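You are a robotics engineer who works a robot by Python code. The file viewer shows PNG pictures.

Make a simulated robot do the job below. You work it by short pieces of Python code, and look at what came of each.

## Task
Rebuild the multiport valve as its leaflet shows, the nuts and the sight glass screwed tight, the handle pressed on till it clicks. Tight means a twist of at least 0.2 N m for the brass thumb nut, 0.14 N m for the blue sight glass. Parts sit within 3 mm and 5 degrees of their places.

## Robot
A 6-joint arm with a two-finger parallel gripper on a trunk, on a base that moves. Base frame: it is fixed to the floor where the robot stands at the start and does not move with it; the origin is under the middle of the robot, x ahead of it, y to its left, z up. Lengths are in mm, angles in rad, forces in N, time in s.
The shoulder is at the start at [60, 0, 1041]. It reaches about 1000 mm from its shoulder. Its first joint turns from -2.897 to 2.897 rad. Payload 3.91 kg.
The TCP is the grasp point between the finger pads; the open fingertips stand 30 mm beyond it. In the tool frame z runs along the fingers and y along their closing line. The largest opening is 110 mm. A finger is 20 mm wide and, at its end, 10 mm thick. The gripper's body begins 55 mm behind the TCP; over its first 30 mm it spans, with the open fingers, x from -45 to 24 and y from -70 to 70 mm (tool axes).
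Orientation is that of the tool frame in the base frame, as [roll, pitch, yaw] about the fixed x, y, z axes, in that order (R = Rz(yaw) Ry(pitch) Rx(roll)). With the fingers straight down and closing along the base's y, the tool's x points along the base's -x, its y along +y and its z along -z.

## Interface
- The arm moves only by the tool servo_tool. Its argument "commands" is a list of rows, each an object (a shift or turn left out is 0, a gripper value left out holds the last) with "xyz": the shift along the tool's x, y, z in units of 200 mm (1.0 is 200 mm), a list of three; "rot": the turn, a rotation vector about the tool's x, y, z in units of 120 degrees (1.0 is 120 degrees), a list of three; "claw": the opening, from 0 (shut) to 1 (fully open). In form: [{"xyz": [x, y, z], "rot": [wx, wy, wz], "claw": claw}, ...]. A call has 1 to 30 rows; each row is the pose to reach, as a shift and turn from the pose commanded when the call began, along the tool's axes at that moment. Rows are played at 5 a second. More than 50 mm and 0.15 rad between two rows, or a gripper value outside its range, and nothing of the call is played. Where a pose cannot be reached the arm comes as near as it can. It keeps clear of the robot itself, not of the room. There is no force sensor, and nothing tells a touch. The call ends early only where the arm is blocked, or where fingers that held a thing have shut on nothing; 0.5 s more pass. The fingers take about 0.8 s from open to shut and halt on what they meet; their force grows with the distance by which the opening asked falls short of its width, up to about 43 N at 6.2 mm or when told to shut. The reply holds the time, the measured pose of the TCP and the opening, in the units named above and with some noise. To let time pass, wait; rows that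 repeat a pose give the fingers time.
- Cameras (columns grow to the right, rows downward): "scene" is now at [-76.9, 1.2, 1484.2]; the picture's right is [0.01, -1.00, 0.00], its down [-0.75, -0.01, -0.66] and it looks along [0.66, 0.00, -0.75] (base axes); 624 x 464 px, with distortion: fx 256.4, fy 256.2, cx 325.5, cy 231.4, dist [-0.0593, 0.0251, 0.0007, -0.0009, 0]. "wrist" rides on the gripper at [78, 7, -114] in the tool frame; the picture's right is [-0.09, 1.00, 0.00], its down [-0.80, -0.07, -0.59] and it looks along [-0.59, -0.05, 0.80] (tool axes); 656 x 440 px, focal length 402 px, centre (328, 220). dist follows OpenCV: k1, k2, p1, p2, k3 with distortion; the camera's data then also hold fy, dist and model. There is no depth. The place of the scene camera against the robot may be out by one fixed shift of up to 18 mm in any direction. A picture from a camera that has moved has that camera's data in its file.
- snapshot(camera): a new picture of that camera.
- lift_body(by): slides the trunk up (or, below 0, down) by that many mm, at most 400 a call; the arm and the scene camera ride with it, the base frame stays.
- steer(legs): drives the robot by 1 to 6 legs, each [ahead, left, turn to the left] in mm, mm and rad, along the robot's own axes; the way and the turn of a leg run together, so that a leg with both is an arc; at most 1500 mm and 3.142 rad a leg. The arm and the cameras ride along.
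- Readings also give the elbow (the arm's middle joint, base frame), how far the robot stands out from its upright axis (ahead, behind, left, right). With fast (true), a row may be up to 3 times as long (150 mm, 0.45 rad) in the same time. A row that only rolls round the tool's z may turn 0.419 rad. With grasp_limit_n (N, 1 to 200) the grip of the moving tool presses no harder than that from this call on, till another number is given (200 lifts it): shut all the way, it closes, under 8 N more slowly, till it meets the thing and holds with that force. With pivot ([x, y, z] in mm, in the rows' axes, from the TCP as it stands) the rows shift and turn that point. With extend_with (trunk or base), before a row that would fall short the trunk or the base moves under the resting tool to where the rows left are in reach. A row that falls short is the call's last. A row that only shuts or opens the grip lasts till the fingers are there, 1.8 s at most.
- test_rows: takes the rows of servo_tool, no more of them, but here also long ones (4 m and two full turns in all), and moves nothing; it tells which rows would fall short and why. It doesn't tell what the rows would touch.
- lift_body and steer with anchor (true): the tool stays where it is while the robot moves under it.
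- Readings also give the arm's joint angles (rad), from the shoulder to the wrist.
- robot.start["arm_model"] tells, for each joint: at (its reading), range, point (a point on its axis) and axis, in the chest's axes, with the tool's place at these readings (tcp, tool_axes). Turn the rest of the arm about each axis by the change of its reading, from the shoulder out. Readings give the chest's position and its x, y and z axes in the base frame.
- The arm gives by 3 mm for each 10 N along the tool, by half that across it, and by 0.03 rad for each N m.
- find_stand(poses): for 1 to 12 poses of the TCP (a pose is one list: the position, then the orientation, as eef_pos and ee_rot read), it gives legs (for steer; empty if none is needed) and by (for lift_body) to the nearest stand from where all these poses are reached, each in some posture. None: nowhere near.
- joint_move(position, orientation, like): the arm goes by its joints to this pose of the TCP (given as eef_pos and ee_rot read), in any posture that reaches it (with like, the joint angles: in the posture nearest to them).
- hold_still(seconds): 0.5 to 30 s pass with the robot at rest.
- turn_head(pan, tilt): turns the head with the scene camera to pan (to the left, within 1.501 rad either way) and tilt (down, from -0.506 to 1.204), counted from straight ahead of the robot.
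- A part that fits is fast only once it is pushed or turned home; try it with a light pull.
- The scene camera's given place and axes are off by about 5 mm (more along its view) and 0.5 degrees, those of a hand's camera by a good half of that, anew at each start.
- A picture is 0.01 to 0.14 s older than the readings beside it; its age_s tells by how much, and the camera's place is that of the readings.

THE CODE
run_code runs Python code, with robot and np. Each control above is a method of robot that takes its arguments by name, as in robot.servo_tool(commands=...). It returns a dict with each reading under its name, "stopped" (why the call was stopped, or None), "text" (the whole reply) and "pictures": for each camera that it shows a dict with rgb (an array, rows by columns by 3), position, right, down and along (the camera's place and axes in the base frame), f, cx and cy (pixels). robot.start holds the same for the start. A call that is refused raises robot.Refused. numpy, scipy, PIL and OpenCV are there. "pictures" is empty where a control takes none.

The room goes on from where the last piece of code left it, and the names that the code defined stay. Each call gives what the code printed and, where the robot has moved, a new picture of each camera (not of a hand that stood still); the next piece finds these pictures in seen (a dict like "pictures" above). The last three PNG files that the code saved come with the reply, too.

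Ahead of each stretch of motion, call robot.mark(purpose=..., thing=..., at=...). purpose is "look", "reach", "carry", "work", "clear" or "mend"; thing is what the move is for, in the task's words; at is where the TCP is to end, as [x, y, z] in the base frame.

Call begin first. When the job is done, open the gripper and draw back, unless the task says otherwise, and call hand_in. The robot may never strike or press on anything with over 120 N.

Request:
begin()

```text
The code runs in /workdir/runs/start0.
t: 0.0
eef_pos: [421.6, 120.6, 1161.8]
ee_rot: [-3.141, 0.001, -3.142]
gripper_width: 110.0
joint angles: [-0.492, 0.18, 0.0, 1.552, 0.0, 1.41, 0.492]
elbow: [81.5, 15.8, 1475.2]
trunk travel left (down, up): [-456.0, 84.0]
robot x, y, heading: [-3.2, -0.4, -0.0]
stands out: [470.0, 280.0, 280.0, 280.0]
chest position: [1.4, 0.3, 1041.6]
chest axes: [[1.0, 0.0, -0.0004], [0.0, 1.0, -0.0004], [0.0004, 0.0004, 1.0]]
head pan, tilt: [0.007, 0.848]
at 0 s; pictures: scene, wrist
```

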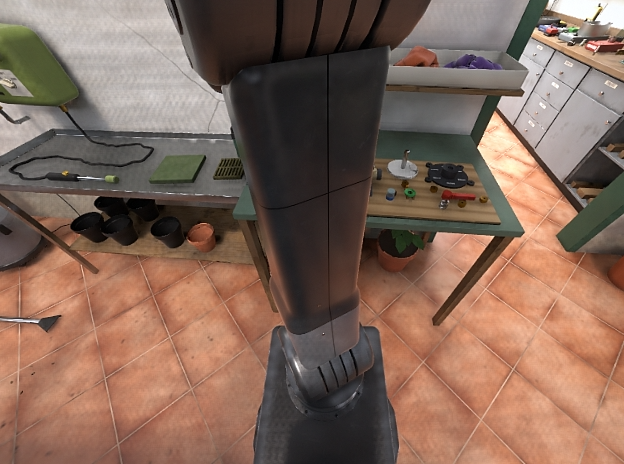

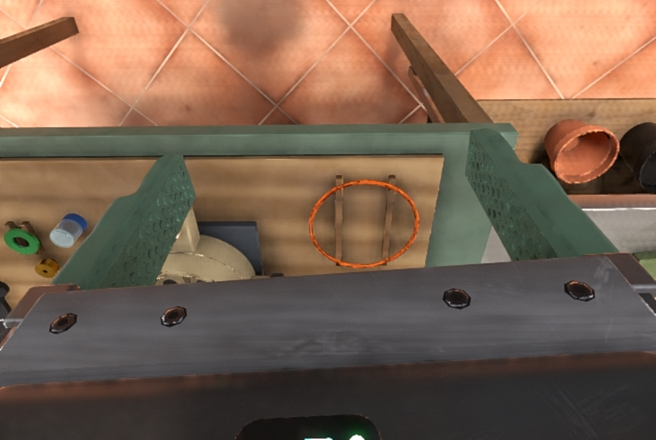

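```python
import json, cv2
from PIL import Image
s=robot.start
for k,v in s.items():
    if k not in('pictures',): print(k, v)
for c,p in s['pictures'].items():
    print(c,{k:v for k,v in p.items() if k!='rgb'})
im=s['pictures']['scene']['rgb']
Image.fromarray(im[120:260,340:540]).resize((1200,840),Image.LANCZOS).save('a.png')
print([m for m in dir(robot) if not m.startswith('_')])
```

```text
stopped None
text t: 0.0
eef_pos: [421.6, 120.6, 1161.8]
ee_rot: [-3.141, 0.001, -3.142]
gripper_width: 110.0
joint angles: [-0.492, 0.18, 0.0, 1.552, 0.0, 1.41, 0.492]
elbow: [81.5, 15.8, 1475.2]
trunk travel left (down, up): [-456.0, 84.0]
robot x, y, heading: [-3.2, -0.4, -0.0]
stands out: [470.0, 280.0, 280.0, 280.0]
chest position: [1.4, 0.3, 1041.6]
chest axes: [[1.0, 0.0, -0.0004], [0.0, 1.0, -0.0004], [0.0004, 0.0004, 1.0]]
head pan, tilt: [0.007, 0.848]
t 0.0
eef_pos [421.6, 120.6, 1161.8]
ee_rot [-3.141, 0.001, -3.142]
gripper_width 110.0
joint angles [-0.492, 0.18, 0.0, 1.552, 0.0, 1.41, 0.492]
elbow [81.5, 15.8, 1475.2]
trunk travel left (down, up) [-456.0, 84.0]
robot x, y, heading [-3.2, -0.4, -0.0]
stands out [470.0, 280.0, 280.0, 280.0]
chest position [1.4, 0.3, 1041.6]
chest axes [[1.0, 0.0, -0.0004], [0.0, 1.0, -0.0004], [0.0004, 0.0004, 1.0]]
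head pan, tilt [0.007, 0.848]
arm_model {'at': [-0.49148, 0.17925, 0.0, 1.55177, 0.0, 1.41058, 0.49131], 'range': [[-2.86234, 2.86234], [-1.46608, 2.05949], [0.0, 0.0], [0.03491, 2.6529], [-2.86234, 2.86234], [-2.00713, 2.00713], [-3.00197, 3.00197]], 'point': [[59.7, -0.3, -179.9], [59.6, -0.4, 0.1], [79.9, 10.4, 127.1], [83.7, 12.4, 432.2], [176.9, 62.3, 364.5], [420.7, 119.0, 325.5], [420.8, 119.0, 255.5]], 'axis': [[0.0004, 0.0004, -1.0], [-0.4719, 0.8817, 0.0002], [0.0, 0.0, 0.0], [-0.4719, 0.8817, 0.0002], [0.8704, 0.4659, -0.1591], [-0.4719, 0.8817, 0.0001], [0.0004, 0.0004, -1.0]], 'slides': [False, False, False, False, False, False, False], 'tcp': [420.8, 119.1, 120.5], 'tool_axes': [[-1.0, 0.0, -0.0004], [0.0, 1.0, 0.0004], [0.0004, 0.0004, -1.0]]}
scene {'position': array([-7.6900e+01,  1.2000e+00,  1.4842e+03]), 'right': array([ 7.1e-03, -1.0e+00,  4.0e-04]), 'down': array([-0.75  , -0.0056, -0.6614]), 'along': array([ 0.6614,  0.0044, -0.75  ]), 'f': 256.4, 'cx': 325.5, 'cy': 231.4, 'fy': 256.2, 'dist': array([-0.0593,  0.0251,  0.0007, -0.0009,  0.    ]), 'model': 'radial', 'age_s': 0.094}
wrist {'position': array([ 343.1,  126.2, 1273.2]), 'right': array([ 0.0871,  0.9962, -0.001 ]), 'down': array([ 0.8006, -0.0694,  0.5952]), 'along': array([ 0.5928, -0.0527, -0.8036]), 'f': 401.5, 'cx': 328.0, 'cy': 220.0, 'age_s': 0.078}
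['Refused', 'start']
at 0 s; pictures: a.png
```

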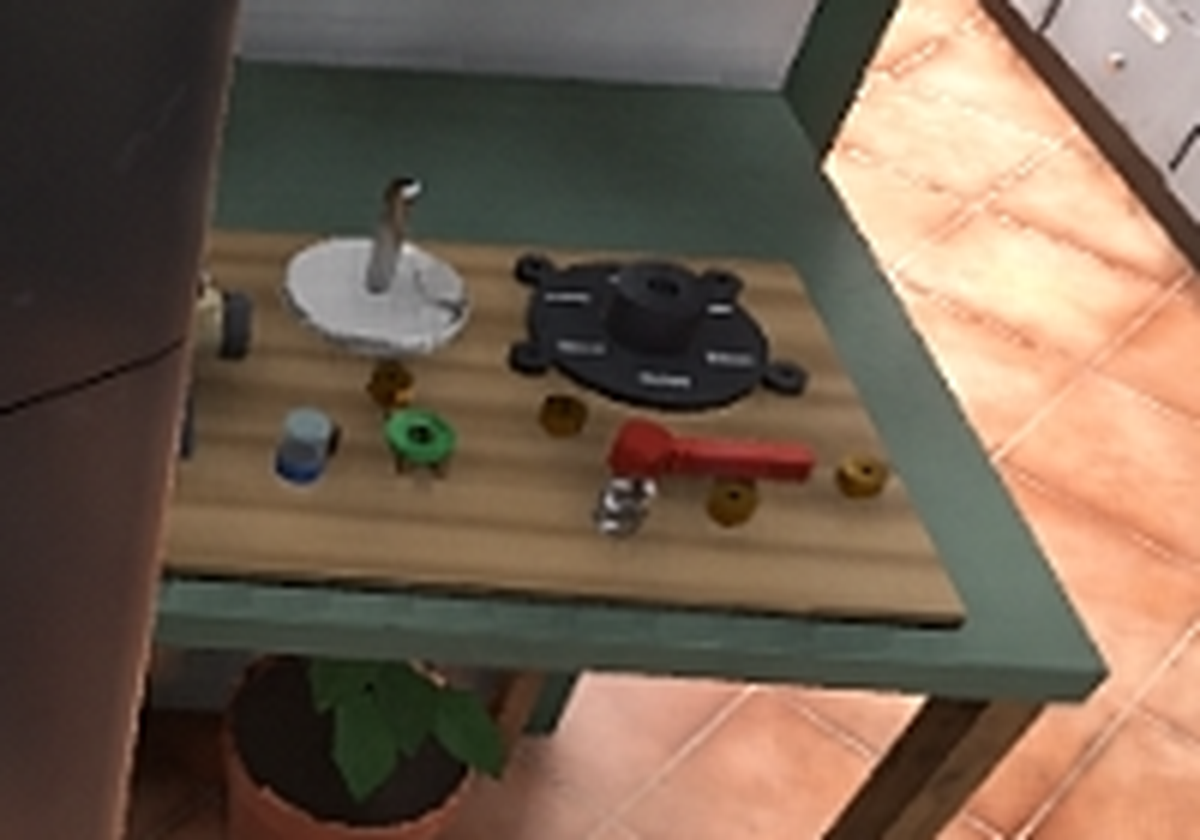

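```python
from scipy.spatial.transform import Rotation as Rot
def ray(p,u,v):
    fy=p.get('fy',p['f'])
    if 'dist' in p:
        K=np.array([[p['f'],0,p['cx']],[0,fy,p['cy']],[0,0,1.]])
        x,y=cv2.undistortPoints(np.array([[[u,v]]],float),K,np.array(p['dist'],float))[0,0]
    else:
        x=(u-p['cx'])/p['f']; y=(v-p['cy'])/fy
    d=np.array(p['along'])+x*np.array(p['right'])+y*np.array(p['down'])
    return np.array(p['position'],float), d/np.linalg.norm(d)
def onz(p,u,v,z):
    o,d=ray(p,u,v); return o+d*(z-o[2])/d[2]
def proj(p,X):
    X=np.atleast_2d(np.array(X,float))-p['position']
    c=np.stack([X@p['right'],X@p['down'],X@p['along']],1)
    fy=p.get('fy',p['f'])
    K=np.array([[p['f'],0,p['cx']],[0,fy,p['cy']],[0,0,1.]])
    r,_=cv2.projectPoints(c,np.zeros(3),np.zeros(3),K,np.array(p.get('dist',np.zeros(5)),float))
    return r[:,0]
def tri(obs):
    A=np.zeros((3,3));b=np.zeros(3);R=[]
    for p,u,v in obs:
        o,d=ray(p,u,v);M=np.eye(3)-np.outer(d,d);A+=M;b+=M@o;R.append((o,M))
    X=np.linalg.solve(A,b)
    return X,[round(float(np.linalg.norm(M@(X-o))),2) for o,M in R]
def crop(p,x0,y0,x1,y1,k=4,name='a.png',flip=False,grid=0):
    im=p['rgb'] if isinstance(p,dict) else p
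    c=np.array(Image.fromarray(im[y0:y1,x0:x1]).resize(((x1-x0)*k,(y1-y0)*k),Image.BICUBIC))
    if grid:
        for x in range((x0//grid+1)*grid,x1,grid):
            X=int((x-x0+.5)*k); cv2.line(c,(X,0),(X,8),(255,255,0),1); cv2.putText(c,str(x),(X-12,20),0,0.4,(255,255,0),1)
        for y in range((y0//grid+1)*grid,y1,grid):
            Y=int((y-y0+.5)*k); cv2.line(c,(0,Y),(8,Y),(255,255,0),1); cv2.putText(c,str(y),(10,Y+4),0,0.4,(255,255,0),1)
    if flip: c=c[::-1,::-1]
    Image.fromarray(c).save(name)
S0=s['pictures']['scene'];W0=s['pictures']['wrist']
print(tri([(S0,340+421/6-.5,120+436/6-.5),(W0,21,240)]))
print(tri([(S0,340+390/6-.5,120+380/6-.5),(W0,45,268)]))
print(tri([(S0,340+309/6-.5,120+425/6-.5),(W0,63,237)]))
crop(W0,0,130,450,300,3,'a.png')
```

```text
(array([ 636.33740921, -295.40514245,  883.11180733]), [7.29, 7.29])
(array([ 681.69814893, -284.24252688,  888.92022477]), [8.0, 8.0])
(array([ 620.91661982, -220.76216184,  903.66211249]), [7.12, 7.12])
at 0 s; pictures: a.png
```

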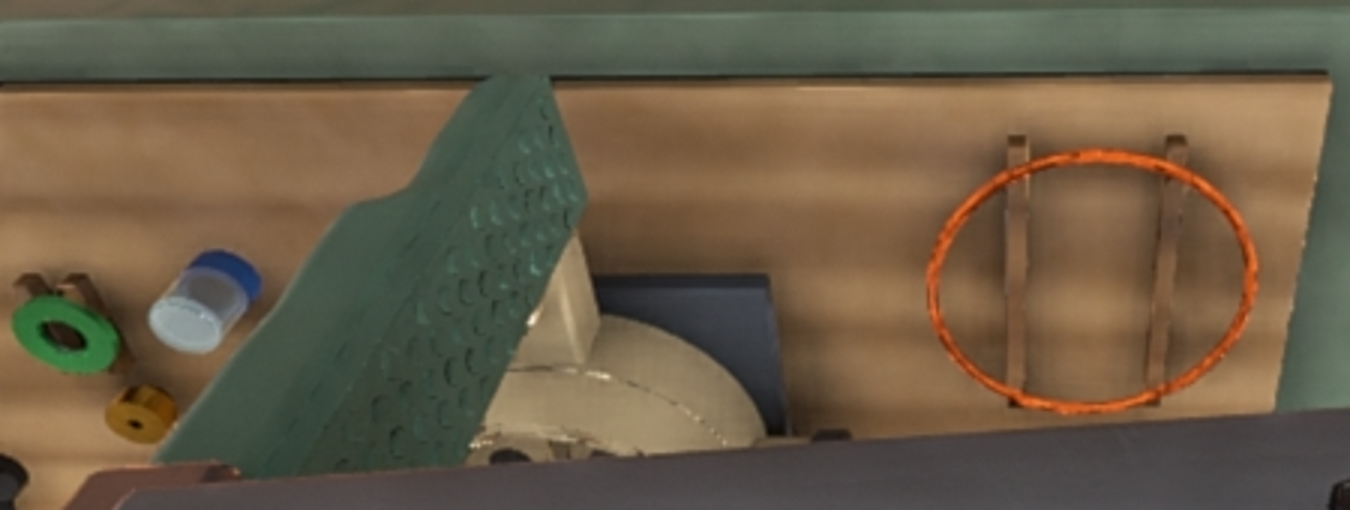

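```python
from scipy.spatial.transform import Slerp
def Rm(rpy): return Rot.from_euler('xyz',rpy).as_matrix()
RD=np.diag([-1.,1,-1])
def Rz(a): return Rot.from_euler('z',a,degrees=True).as_matrix()
def Ry(a): return Rot.from_euler('y',a,degrees=True).as_matrix()
def Rx(a): return Rot.from_euler('x',a,degrees=True).as_matrix()
def ori(yaw=0,tilt=0): return Rz(yaw)@Ry(-tilt)@RD   # tilt>0: fingers lean forward
class St: pass
st=St(); st.p=np.array(s['eef_pos'],float); st.R=RD.copy(); st.claw=1.0; st.last=s
def mkrows(poses):
    rows=[]
    for P,R,c in poses:
        r={'xyz':[float(a) for a in st.R.T@(np.array(P)-st.p)/200],'rot':[float(a) for a in Rot.from_matrix(st.R.T@R).as_rotvec()/np.radians(120)]}
        if c is not None: r['claw']=float(c)
        rows.append(r)
    return rows
def report(r):
    e=np.array(r['eef_pos'])-st.p; a=Rot.from_matrix(Rm(r['ee_rot'])@st.R.T).as_rotvec()
    print('t',r['t'],'pos',r['eef_pos'],'err',e.round(1),'aerr',np.degrees(a).round(2),'w',r['gripper_width'],'stop',r['stopped'],'q',r['joint angles'])
def play(poses,quiet=False,**kw):
    r=None
    for i in range(0,len(poses),30):
        ch=poses[i:i+30]
        r=robot.servo_tool(commands=mkrows(ch),**kw)
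        st.p=np.array(ch[-1][0],float); st.R=ch[-1][1].copy()
        for _,_,c in ch:
            if c is not None: st.claw=c
        st.last=r
        if r['stopped']:
            print('STOPPED',r['text']); report(r)
            st.p=np.array(r['eef_pos'],float); st.R=Rm(r['ee_rot']); return r
    if not quiet: report(r)
    return r
def path(wps,v=40,w=0.13,blend=25,start=None):
    # wps: list of (P,R,opening mm or None); rounded corners, eased ends
    p0,R0,c0=(st.p,st.R,st.claw) if start is None else start
    Ps=[np.array(p0,float)];Rs=[R0];Cs=[c0];T=[0]
    for wp in wps:
        P,R,c=wp[:3]; vv=wp[3] if len(wp)>3 else v
        P=Ps[-1] if P is None else np.array(P,float); R=Rs[-1] if R is None else R
        rv=Rot.from_matrix(Rs[-1].T@R).as_rotvec()
        T.append(T[-1]+max(np.linalg.norm(P-Ps[-1])/vv,np.linalg.norm(rv)/w,0.3))
        Ps.append(P);Rs.append(R);Cs.append(Cs[-1] if c is None else c/110)
    T=np.array(T);Ps=np.array(Ps);sl=Slerp(T,Rot.from_matrix(Rs))
    n=int(np.ceil(T[-1]+1))
    wts=np.ones(n)
    if n>=3: wts[0]=wts[-1]=0.5
    ts=np.cumsum(wts)/wts.sum()*T[-1]
    def Pat(t):
        P=np.array([np.interp(t,T,Ps[:,k]) for k in range(3)])
        for j in range(1,len(T)-1):
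            v1=(Ps[j]-Ps[j-1])/(T[j]-T[j-1]); v2=(Ps[j+1]-Ps[j])/(T[j+1]-T[j])
            h=min((T[j]-T[j-1])/2,(T[j+1]-T[j])/2,blend/max(np.linalg.norm(v1),np.linalg.norm(v2),1e-6))
            if h>0 and abs(t-T[j])<h: P=P+(v2-v1)*(h-abs(t-T[j]))**2/(4*h)
        return P
    out=[];cl=c0
    for t in ts:
        t=min(t,T[-1]); c=float(np.interp(t,T,Cs))
        out.append((Pat(t),sl(t).as_matrix(),None if abs(c-cl)<1e-9 else c)); cl=c
    return out
def go(*wps,v=40,w=0.13,blend=25,**kw): return play(path(wps,v,w,blend),**kw)
def mark(pu,th,at): robot.mark(purpose=pu,thing=th,at=[float(a) for a in at])
P=[480,0,1170]
mark('look','leaflet',P)
r=go((P,ori(0,22),None))
print(r.keys(), r['pictures'].keys())
```

```text
t 1.5 pos [481.5, -0.1, 1168.4] err [ 1.5 -0.1 -1.6] aerr [-0.09  0.17  0.23] w 110.0 stop None q [-0.187, 0.103, 0.0, 1.667, -0.08, 0.997, 0.213]
dict_keys(['stopped', 'text', 't', 'eef_pos', 'ee_rot', 'gripper_width', 'joint angles', 'elbow', "joints allow a turn about the tool's z of", 'trunk travel left (down, up)', 'robot x, y, heading', 'stands out', 'chest position', 'chest axes', 'head pan, tilt', 'pictures']) dict_keys([])
at 2 s; pictures: scene, wrist
```

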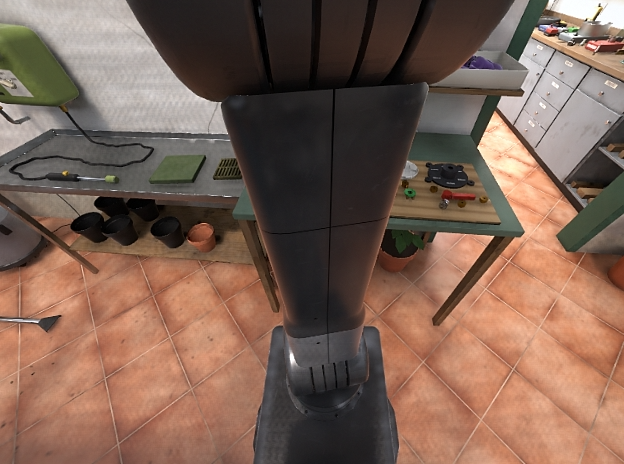

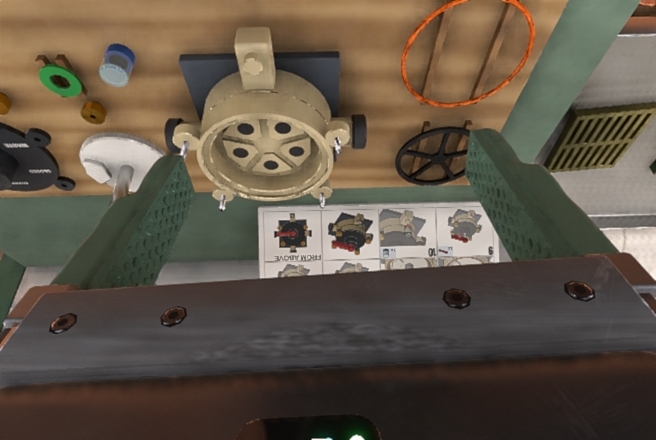

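```python
W1=seen['wrist'];S1=seen['scene']
print({k:v for k,v in W1.items() if k!='rgb'})
print(r['text'])
print(tri([(W1,61,81),(W0,21,241)]))
print(tri([(W1,93,115),(W0,45,271)]))
print(tri([(W1,114,75),(W0,62,238)]))
for uv in[(258,207),(480,201),(260,276),(498,260)]: print(onz(W1,*uv,860))
crop(W1,240,190,520,290,5,'a.png',True)
crop(W1,150,10,390,230,5,'b.png',True)
crop(S0,370,20,560,200,5,'c.png')
```

```text
{'position': array([ 365.5,    6.6, 1245.6]), 'right': array([0.0778, 0.9964, 0.0321]), 'down': array([ 0.5238, -0.0683,  0.8491]), 'along': array([ 0.8483, -0.0492, -0.5273]), 'f': 401.5, 'cx': 328.0, 'cy': 220.0, 'age_s': 0.075}
t: 1.5
eef_pos: [481.5, -0.1, 1168.4]
ee_rot: [-3.14, 0.381, -3.137]
gripper_width: 110.0
joint angles: [-0.187, 0.103, 0.0, 1.667, -0.08, 0.997, 0.213]
elbow: [56.2, -1.9, 1475.6]
joints allow a turn about the tool's z of: [2.793, -3.142]
trunk travel left (down, up): [-456.0, 84.0]
robot x, y, heading: [-3.2, -0.4, -0.0]
stands out: [502.0, 280.0, 280.0, 280.0]
chest position: [1.3, 0.0, 1041.6]
chest axes: [[1.0, 0.0, -0.0003], [0.0, 1.0, -0.0001], [0.0003, 0.0001, 1.0]]
head pan, tilt: [0.007, 0.848]
(array([ 636.80700887, -296.82147425,  874.11572042]), [0.06, 0.06])
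(array([ 685.78000847, -288.21944171,  877.80952589]), [1.14, 1.14])
(array([ 621.16138129, -222.9618138 ,  894.25932429]), [0.54, 0.54])
[ 928.20611835 -145.26706374  860.        ]
[957.76801989 236.60743625 860.        ]
[1210.7548416  -205.11957824  860.        ]
[1204.26909547  335.37999164  860.        ]
at 2 s; pictures: a.png, b.png, c.png
```

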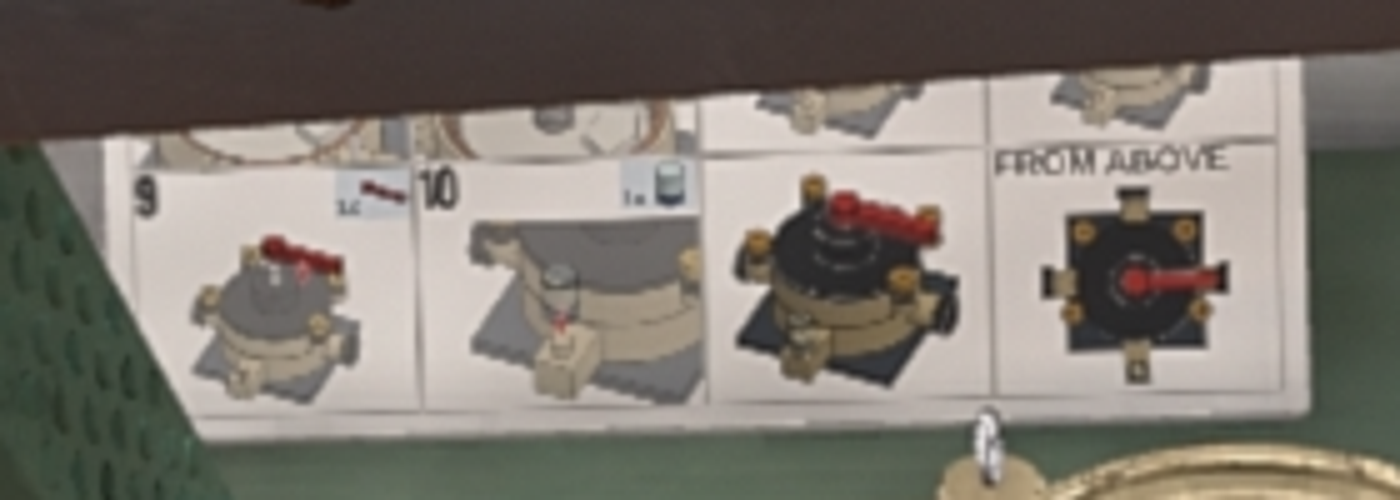

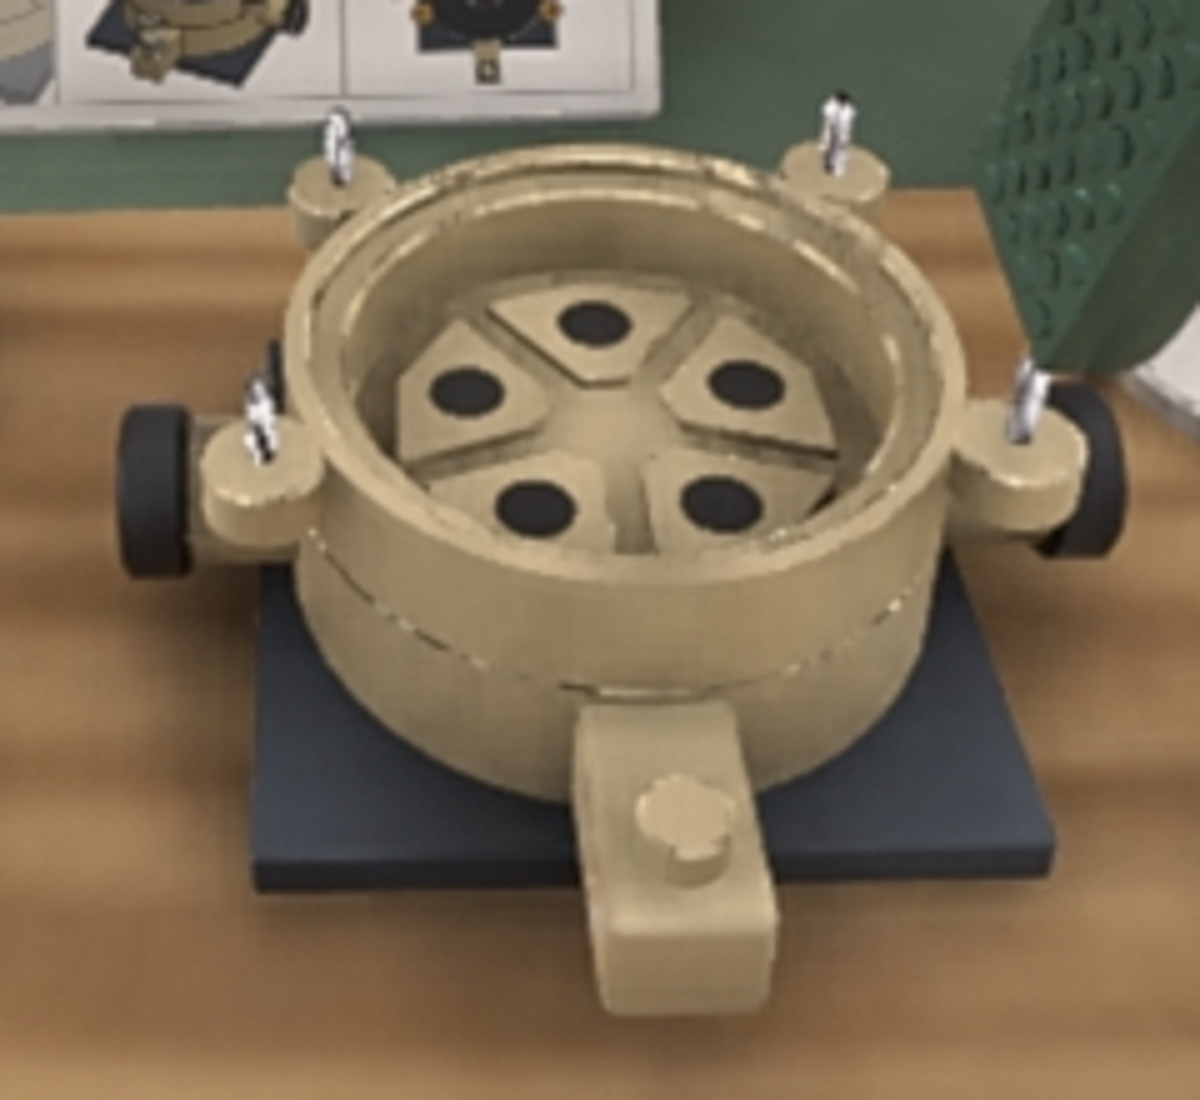

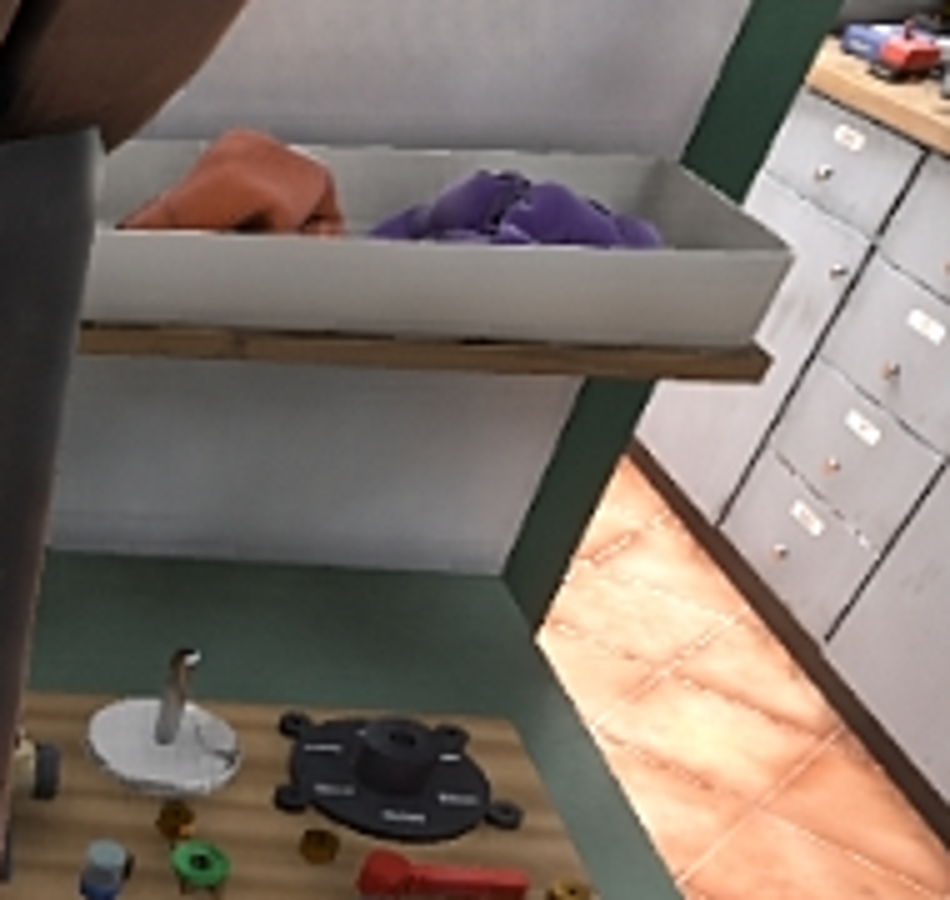

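```python
P=[790,55,1120]
mark('look','leaflet',P)
r=go((P,ori(0,52),None))
```

```text
t 4.3 pos [791.2, 53.7, 1117.9] err [ 1.2 -1.3 -2.1] aerr [ 0.09 -0.02 -0.09] w 110.0 stop None q [-0.194, 0.709, 0.0, 1.253, -0.497, 0.316, 0.599]
at 4 s; pictures: scene, wrist
```

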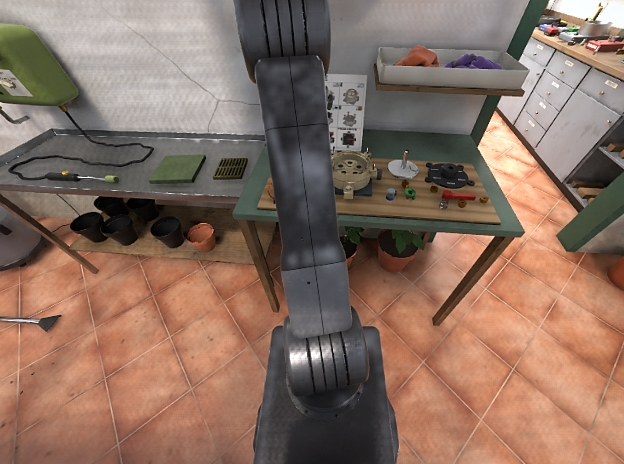

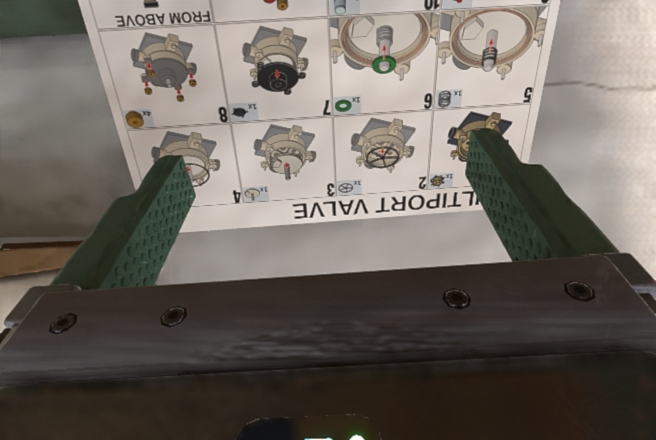

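```python
def snap(cam='wrist',n=4):
    ps=[robot.snapshot(camera=cam) for _ in range(n)]
    P=[q['pictures'][cam] for q in ps]
    p=dict(P[-1]); p['rgb']=np.mean([q['rgb'] for q in P],0).round().astype(np.uint8)
    for k in('position','right','down','along'): p[k]=np.mean([q[k] for q in P],0)
    p['cmdp']=st.p.copy();p['cmdR']=st.R.copy()
    p['raw']=ps[-1]['text']
    if 'eef_pos' in ps[-1]:
        p['tcp']=np.mean([q['eef_pos'] for q in ps],0); p['R']=Rot.from_matrix([Rm(q['ee_rot']) for q in ps]).mean().as_matrix()
    p['all']=[q['position'] for q in P]
    return p
W2=snap(); S2=snap('scene')
print(W2['raw'],W2['all'])
crop(W2,320,0,560,230,5,'a.png',True)
crop(W2,90,0,340,240,5,'b.png',True)
crop(S2,320,60,520,230,6,'c.png')
```

```text
taken [array([ 653.2,   60.1, 1127.7]), array([ 653.2,   60.1, 1127.7]), array([ 653.2,   60.1, 1127.7]), array([ 653.2,   60.1, 1127.7])]
at 4 s; pictures: a.png, b.png, c.png
```

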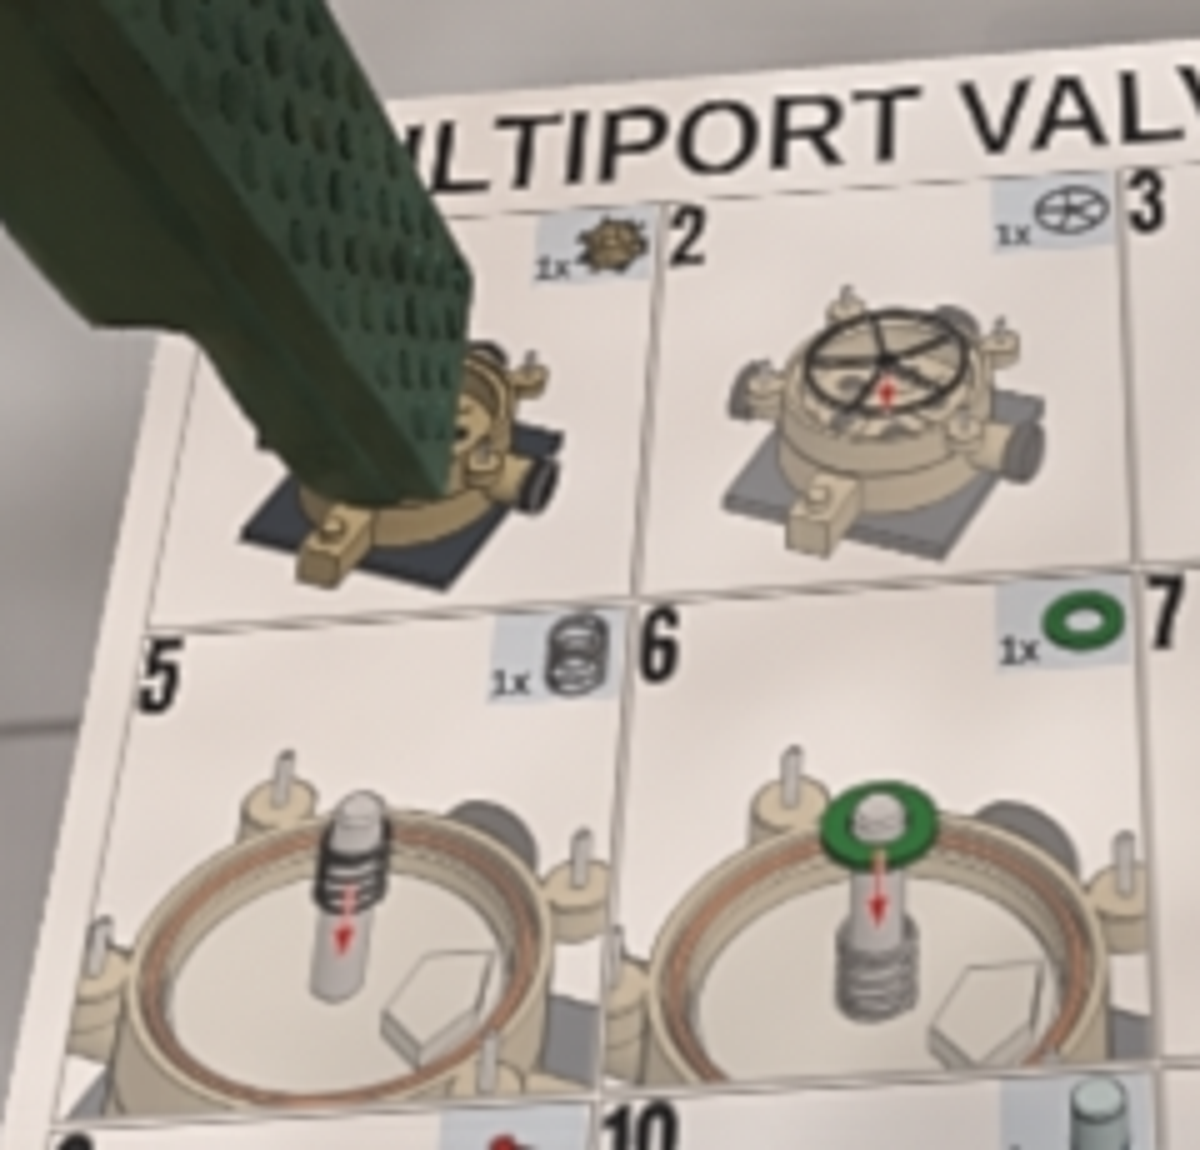

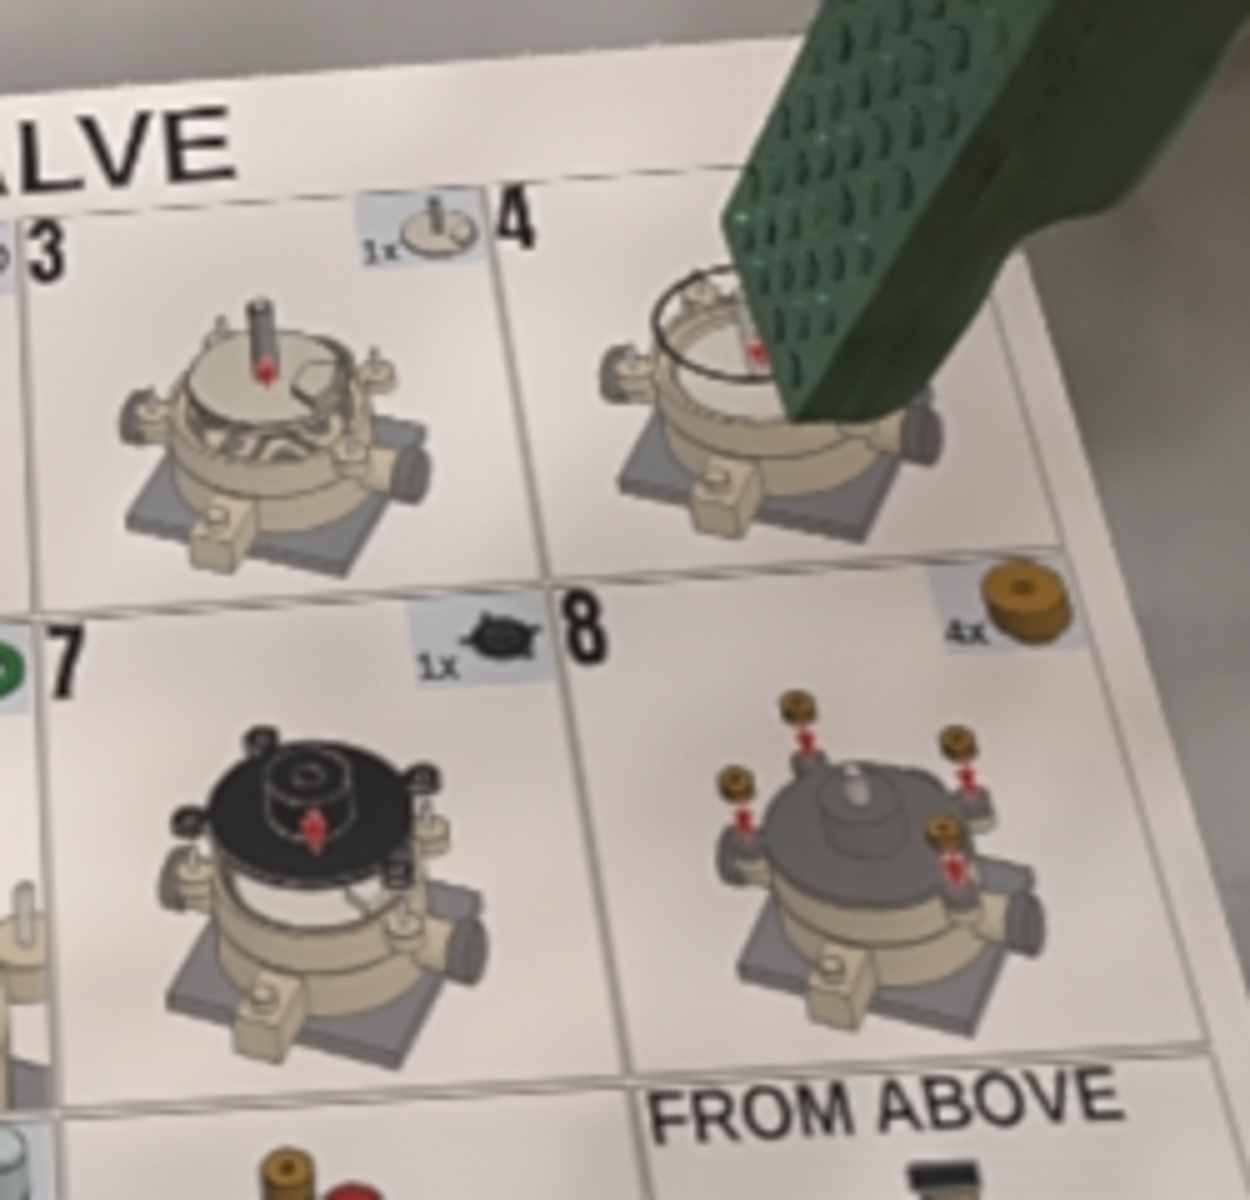

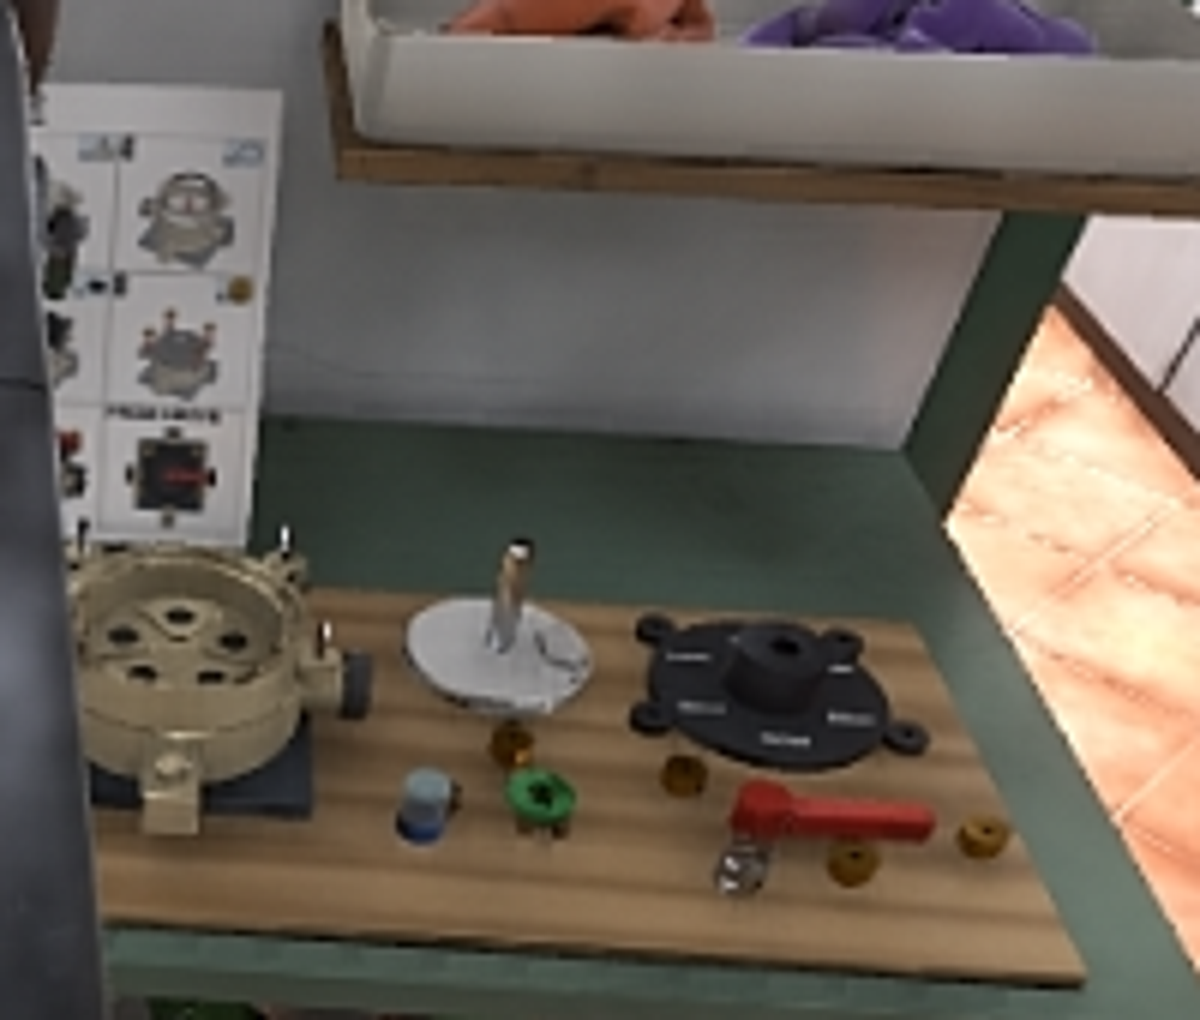

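```python
crop(W1,380,0,560,200,6,'a.png',grid=10)
crop(W1,160,20,380,220,6,'b.png',grid=10)
crop(W1,0,30,180,210,6,'c.png',grid=10)
for uv in[(397,165),(438,156),(445,128),(430,184)]: print(onz(W1,*uv,872))
for uv in[(310,224),(418,224),(364,182),(364,267)]: print(onz(W0,*uv,872))
for uv in[(403,70),(533,30),(445,105)]: print(onz(W1,*uv,872))
for X in ([636.8,-296.8,874.1],[685.8,-288.2,877.8],[621.2,-223,894.3]): print(proj(S2,X), (proj(S2,X)-[320,60]+.5)*6)
```

```text
[827.98810314  83.52924233 872.        ]
[814.6744821  140.68806923 872.        ]
[759.25492509 141.25600396 872.        ]
[880.82609762 138.43275568 872.        ]
[643.32205563  76.88006374 872.        ]
[655.00156383 211.63784175 872.        ]
[587.9361171  146.34876852 872.        ]
[722.60821528 141.77706746 872.        ]
[662.74063339  78.97577599 872.        ]
[627.52753543 207.93324634 872.        ]
[719.36422846 134.57132608 872.        ]
[[408.54297497 195.84743709]] [[534.25784984 818.08462254]]
[[403.77636155 186.51498132]] [[505.65816932 762.0898879 ]]
[[390.17528917 194.18762651]] [[424.05173501 808.12575909]]
at 4 s; pictures: a.png, b.png, c.png
```

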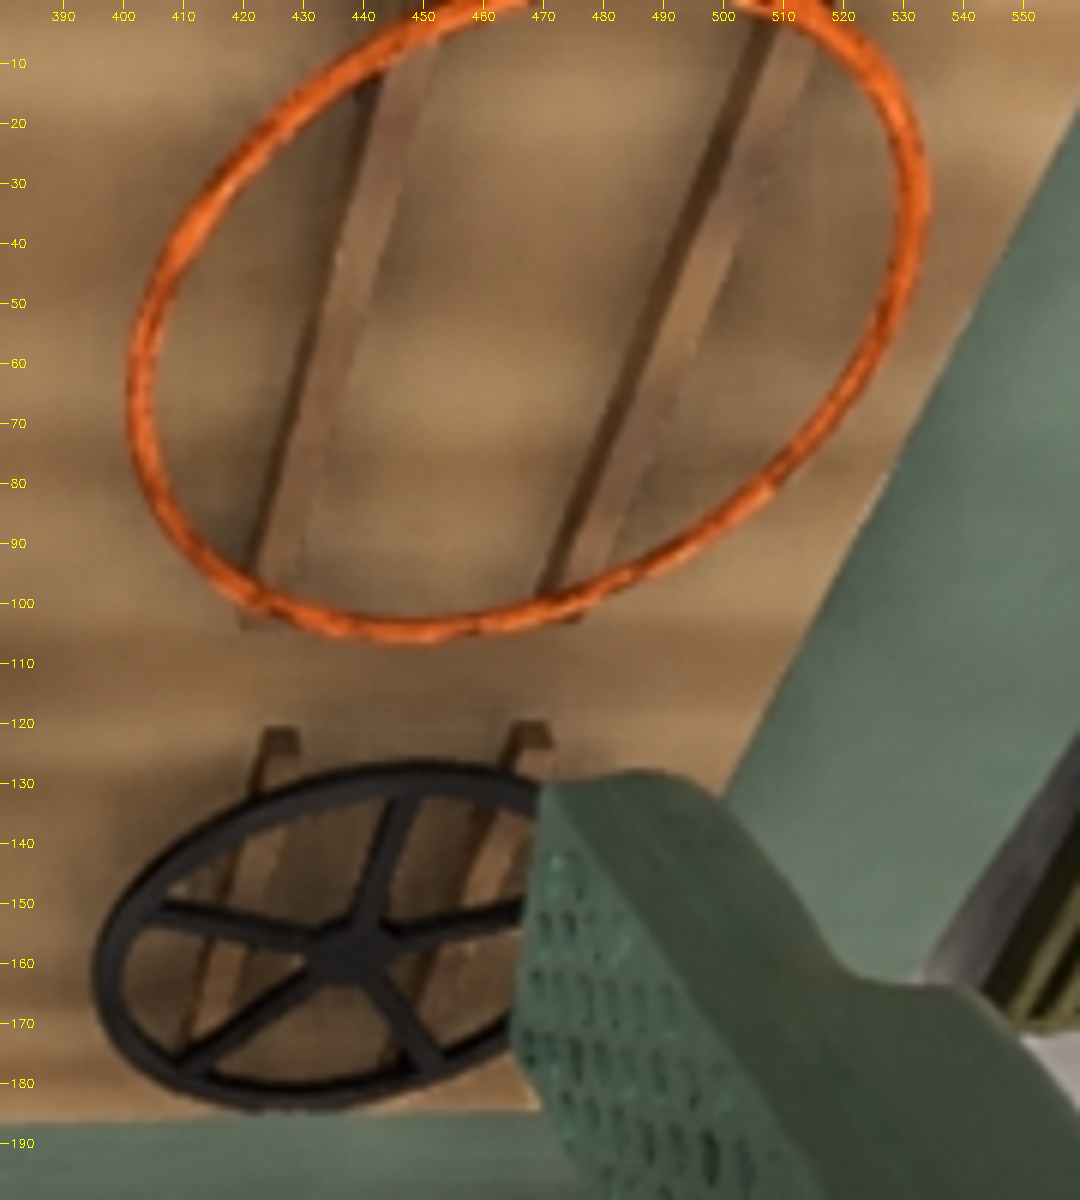

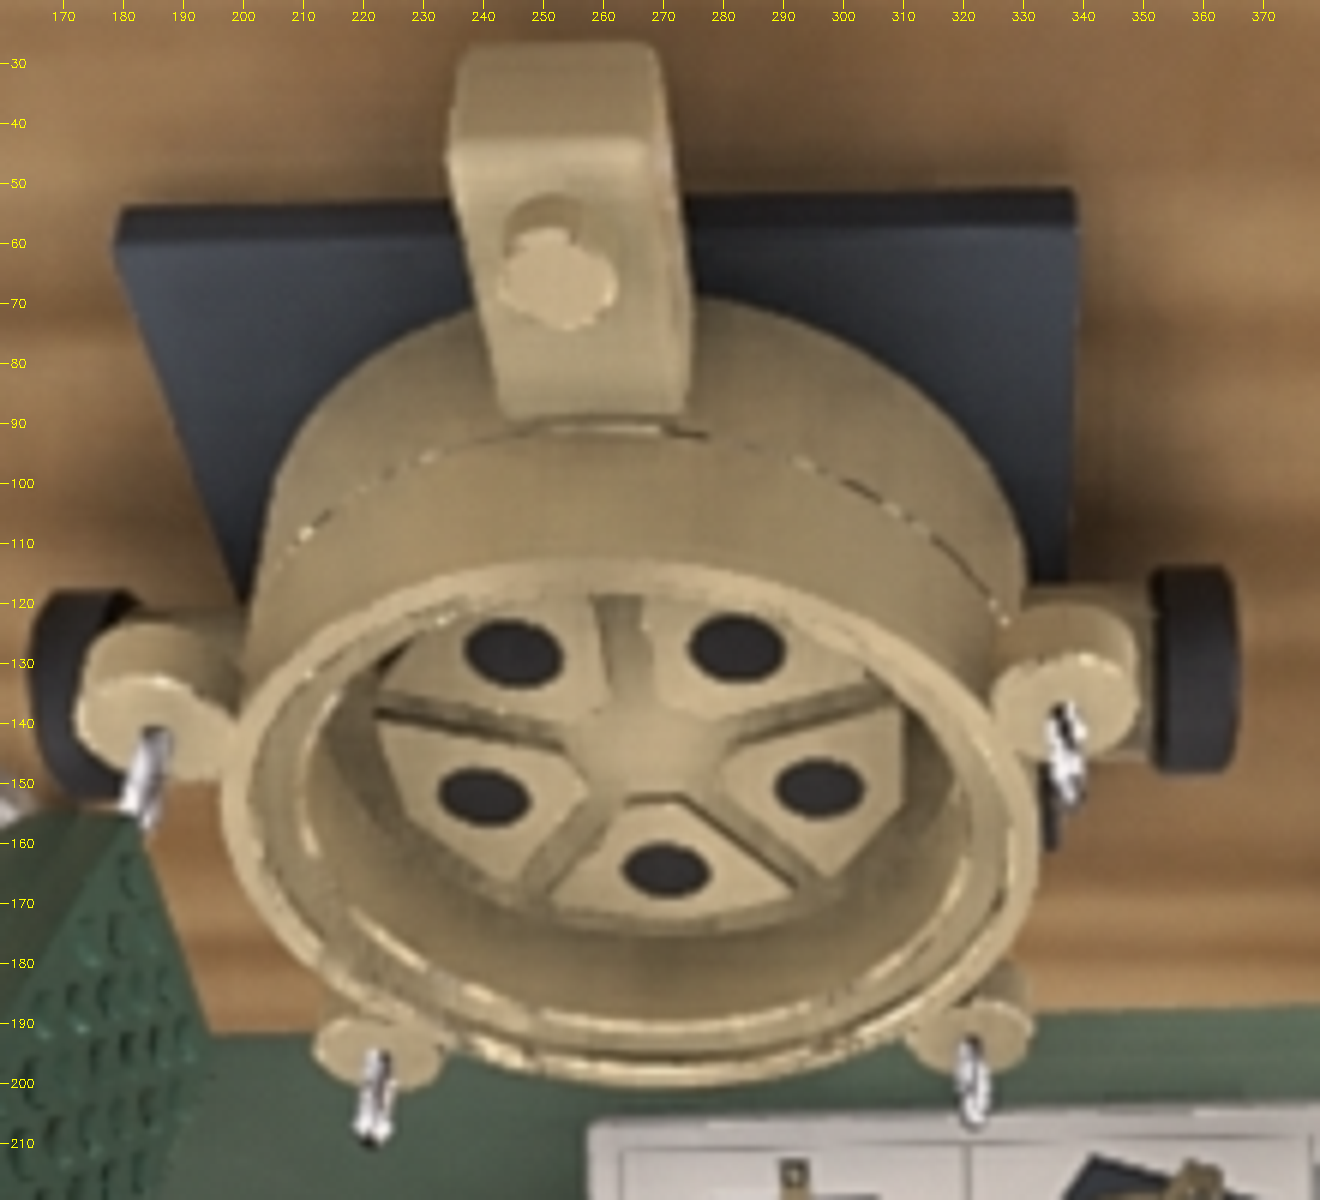

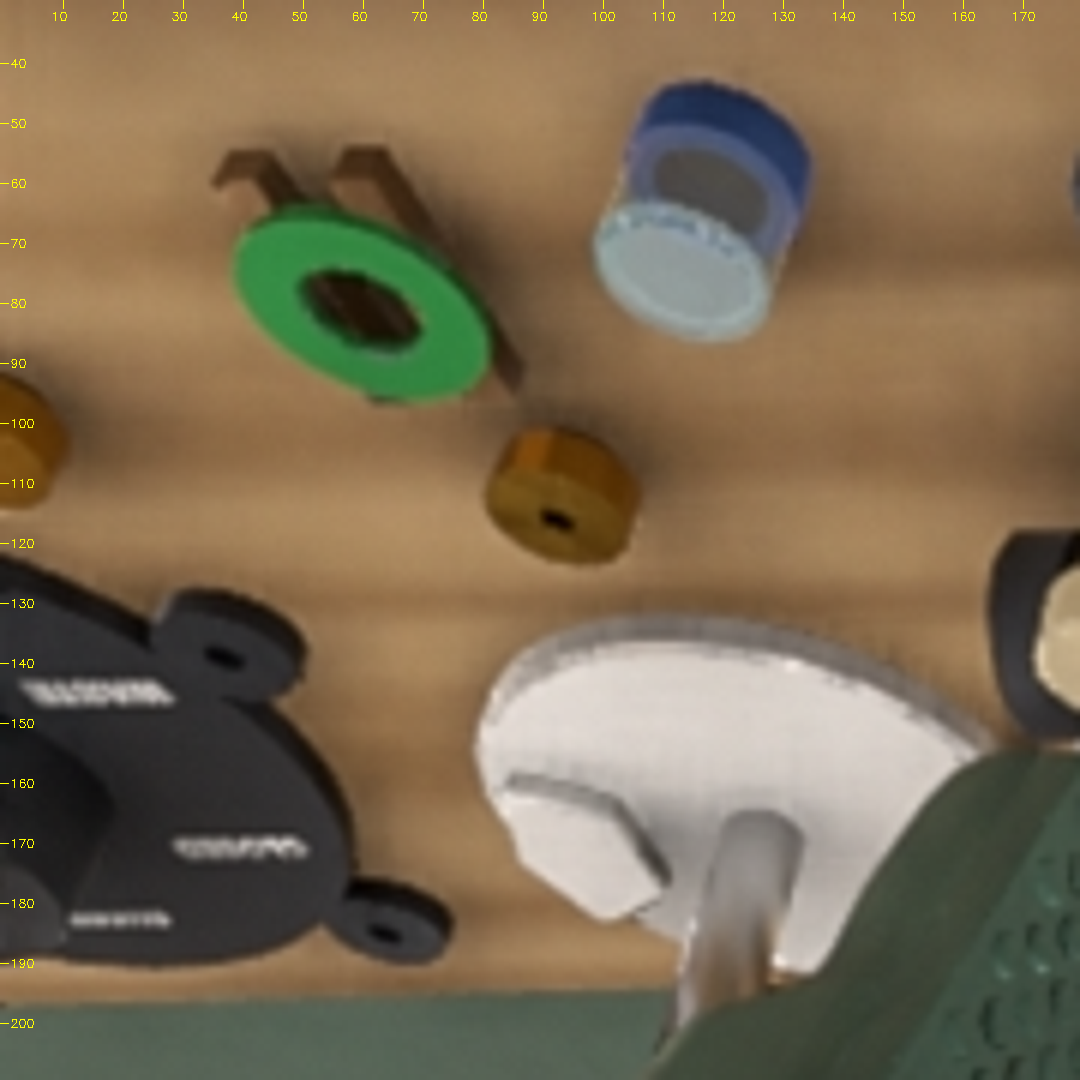

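```python
def Rc(p): 
    M=np.stack([p['right'],p['down'],p['along']],1); U,_,V=np.linalg.svd(M); return U@V
for p,P,R in[(W0,s['eef_pos'],RD),(W1,[480,0,1170],ori(0,22)),(W2,[790,55,1120],ori(0,52))]:
    print((R.T@(p['position']-P)).round(2), Rot.from_matrix(R.T@Rc(p)).as_euler('xyz',degrees=True).round(2))
for n,(a,b),z in[('rotor',(503,645),870),('lid',(775,690),870),('nut',(685,768),878),('nut',(853,853),878),('nut',(985,828),878),('spring',(742,870),875),('handle',(765,800),880),('handle end',(930,818),875),('front',(600,1005),850),('shelf',(345,178),1200),('wall',(700,438),850),('valve',(175,650),920)]:
    print(n,onz(S2,320+a/6-.5-1,60+b/6-.5+4,z).round())
print(onz(W0,300,125,850),onz(W0,300,155,862))
```

```text
[  78.5    5.6 -111.4] [-3.652e+01 -6.000e-02  9.500e+01]
[  77.84    6.6  -112.99] [-3.623e+01  4.000e-02  9.483e+01]
[  78.15    5.1  -112.54] [-36.41   0.23  95.24]
rotor [ 796. -306.  870.]
lid [ 750. -479.  870.]
nut [ 658. -391.  878.]
nut [ 583. -470.  878.]
nut [ 606. -560.  878.]
spring [ 570. -401.  875.]
handle [ 627. -431.  880.]
handle end [ 618. -532.  875.]
front [ 487. -305.  850.]
shelf [ 714. -141. 1200.]
wall [1123. -542.  850.]
valve [716. -76. 920.]
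[521.14046214  78.80877326 850.        ] [551.97623512  75.50735472 862.        ]
at 4 s; pictures: none, as the robot has not moved
```

```python
P=[530,90,1050]
mark('reach','spider gasket',[670,-80,1050])
r=go((P,ori(0,0),None),w=0.14)
W3=snap(n=3)
r=robot.steer(legs=[[140,-170,0]])
print(r['text'])
crop(W3,0,0,656,300,2,'a.png')
```

```text
t 6.4 pos [530.5, 90.0, 1050.9] err [0.5 0.  0.9] aerr [-0.21 -0.06  0.26] w 110.0 stop None q [-0.326, 0.496, 0.0, 1.478, -0.005, 1.166, 0.325]
t: 8.2
eef_pos: [668.9, -77.6, 1049.8]
ee_rot: [-3.138, -0.001, -3.135]
gripper_width: 110.0
joint angles: [-0.325, 0.496, 0.0, 1.478, -0.003, 1.168, 0.323]
elbow: [352.9, -117.1, 1443.9]
trunk travel left (down, up): [-456.0, 84.0]
robot x, y, heading: [140.7, -169.7, 0.005]
stands out: [575.0, 280.0, 280.0, 280.0]
chest position: [142.8, -167.4, 1041.6]
chest axes: [[1.0, 0.0043, -0.0006], [-0.0043, 1.0, -0.0009], [0.0006, 0.0009, 1.0]]
head pan, tilt: [0.007, 0.848]
at 8 s; pictures: scene, wrist, a.png
```

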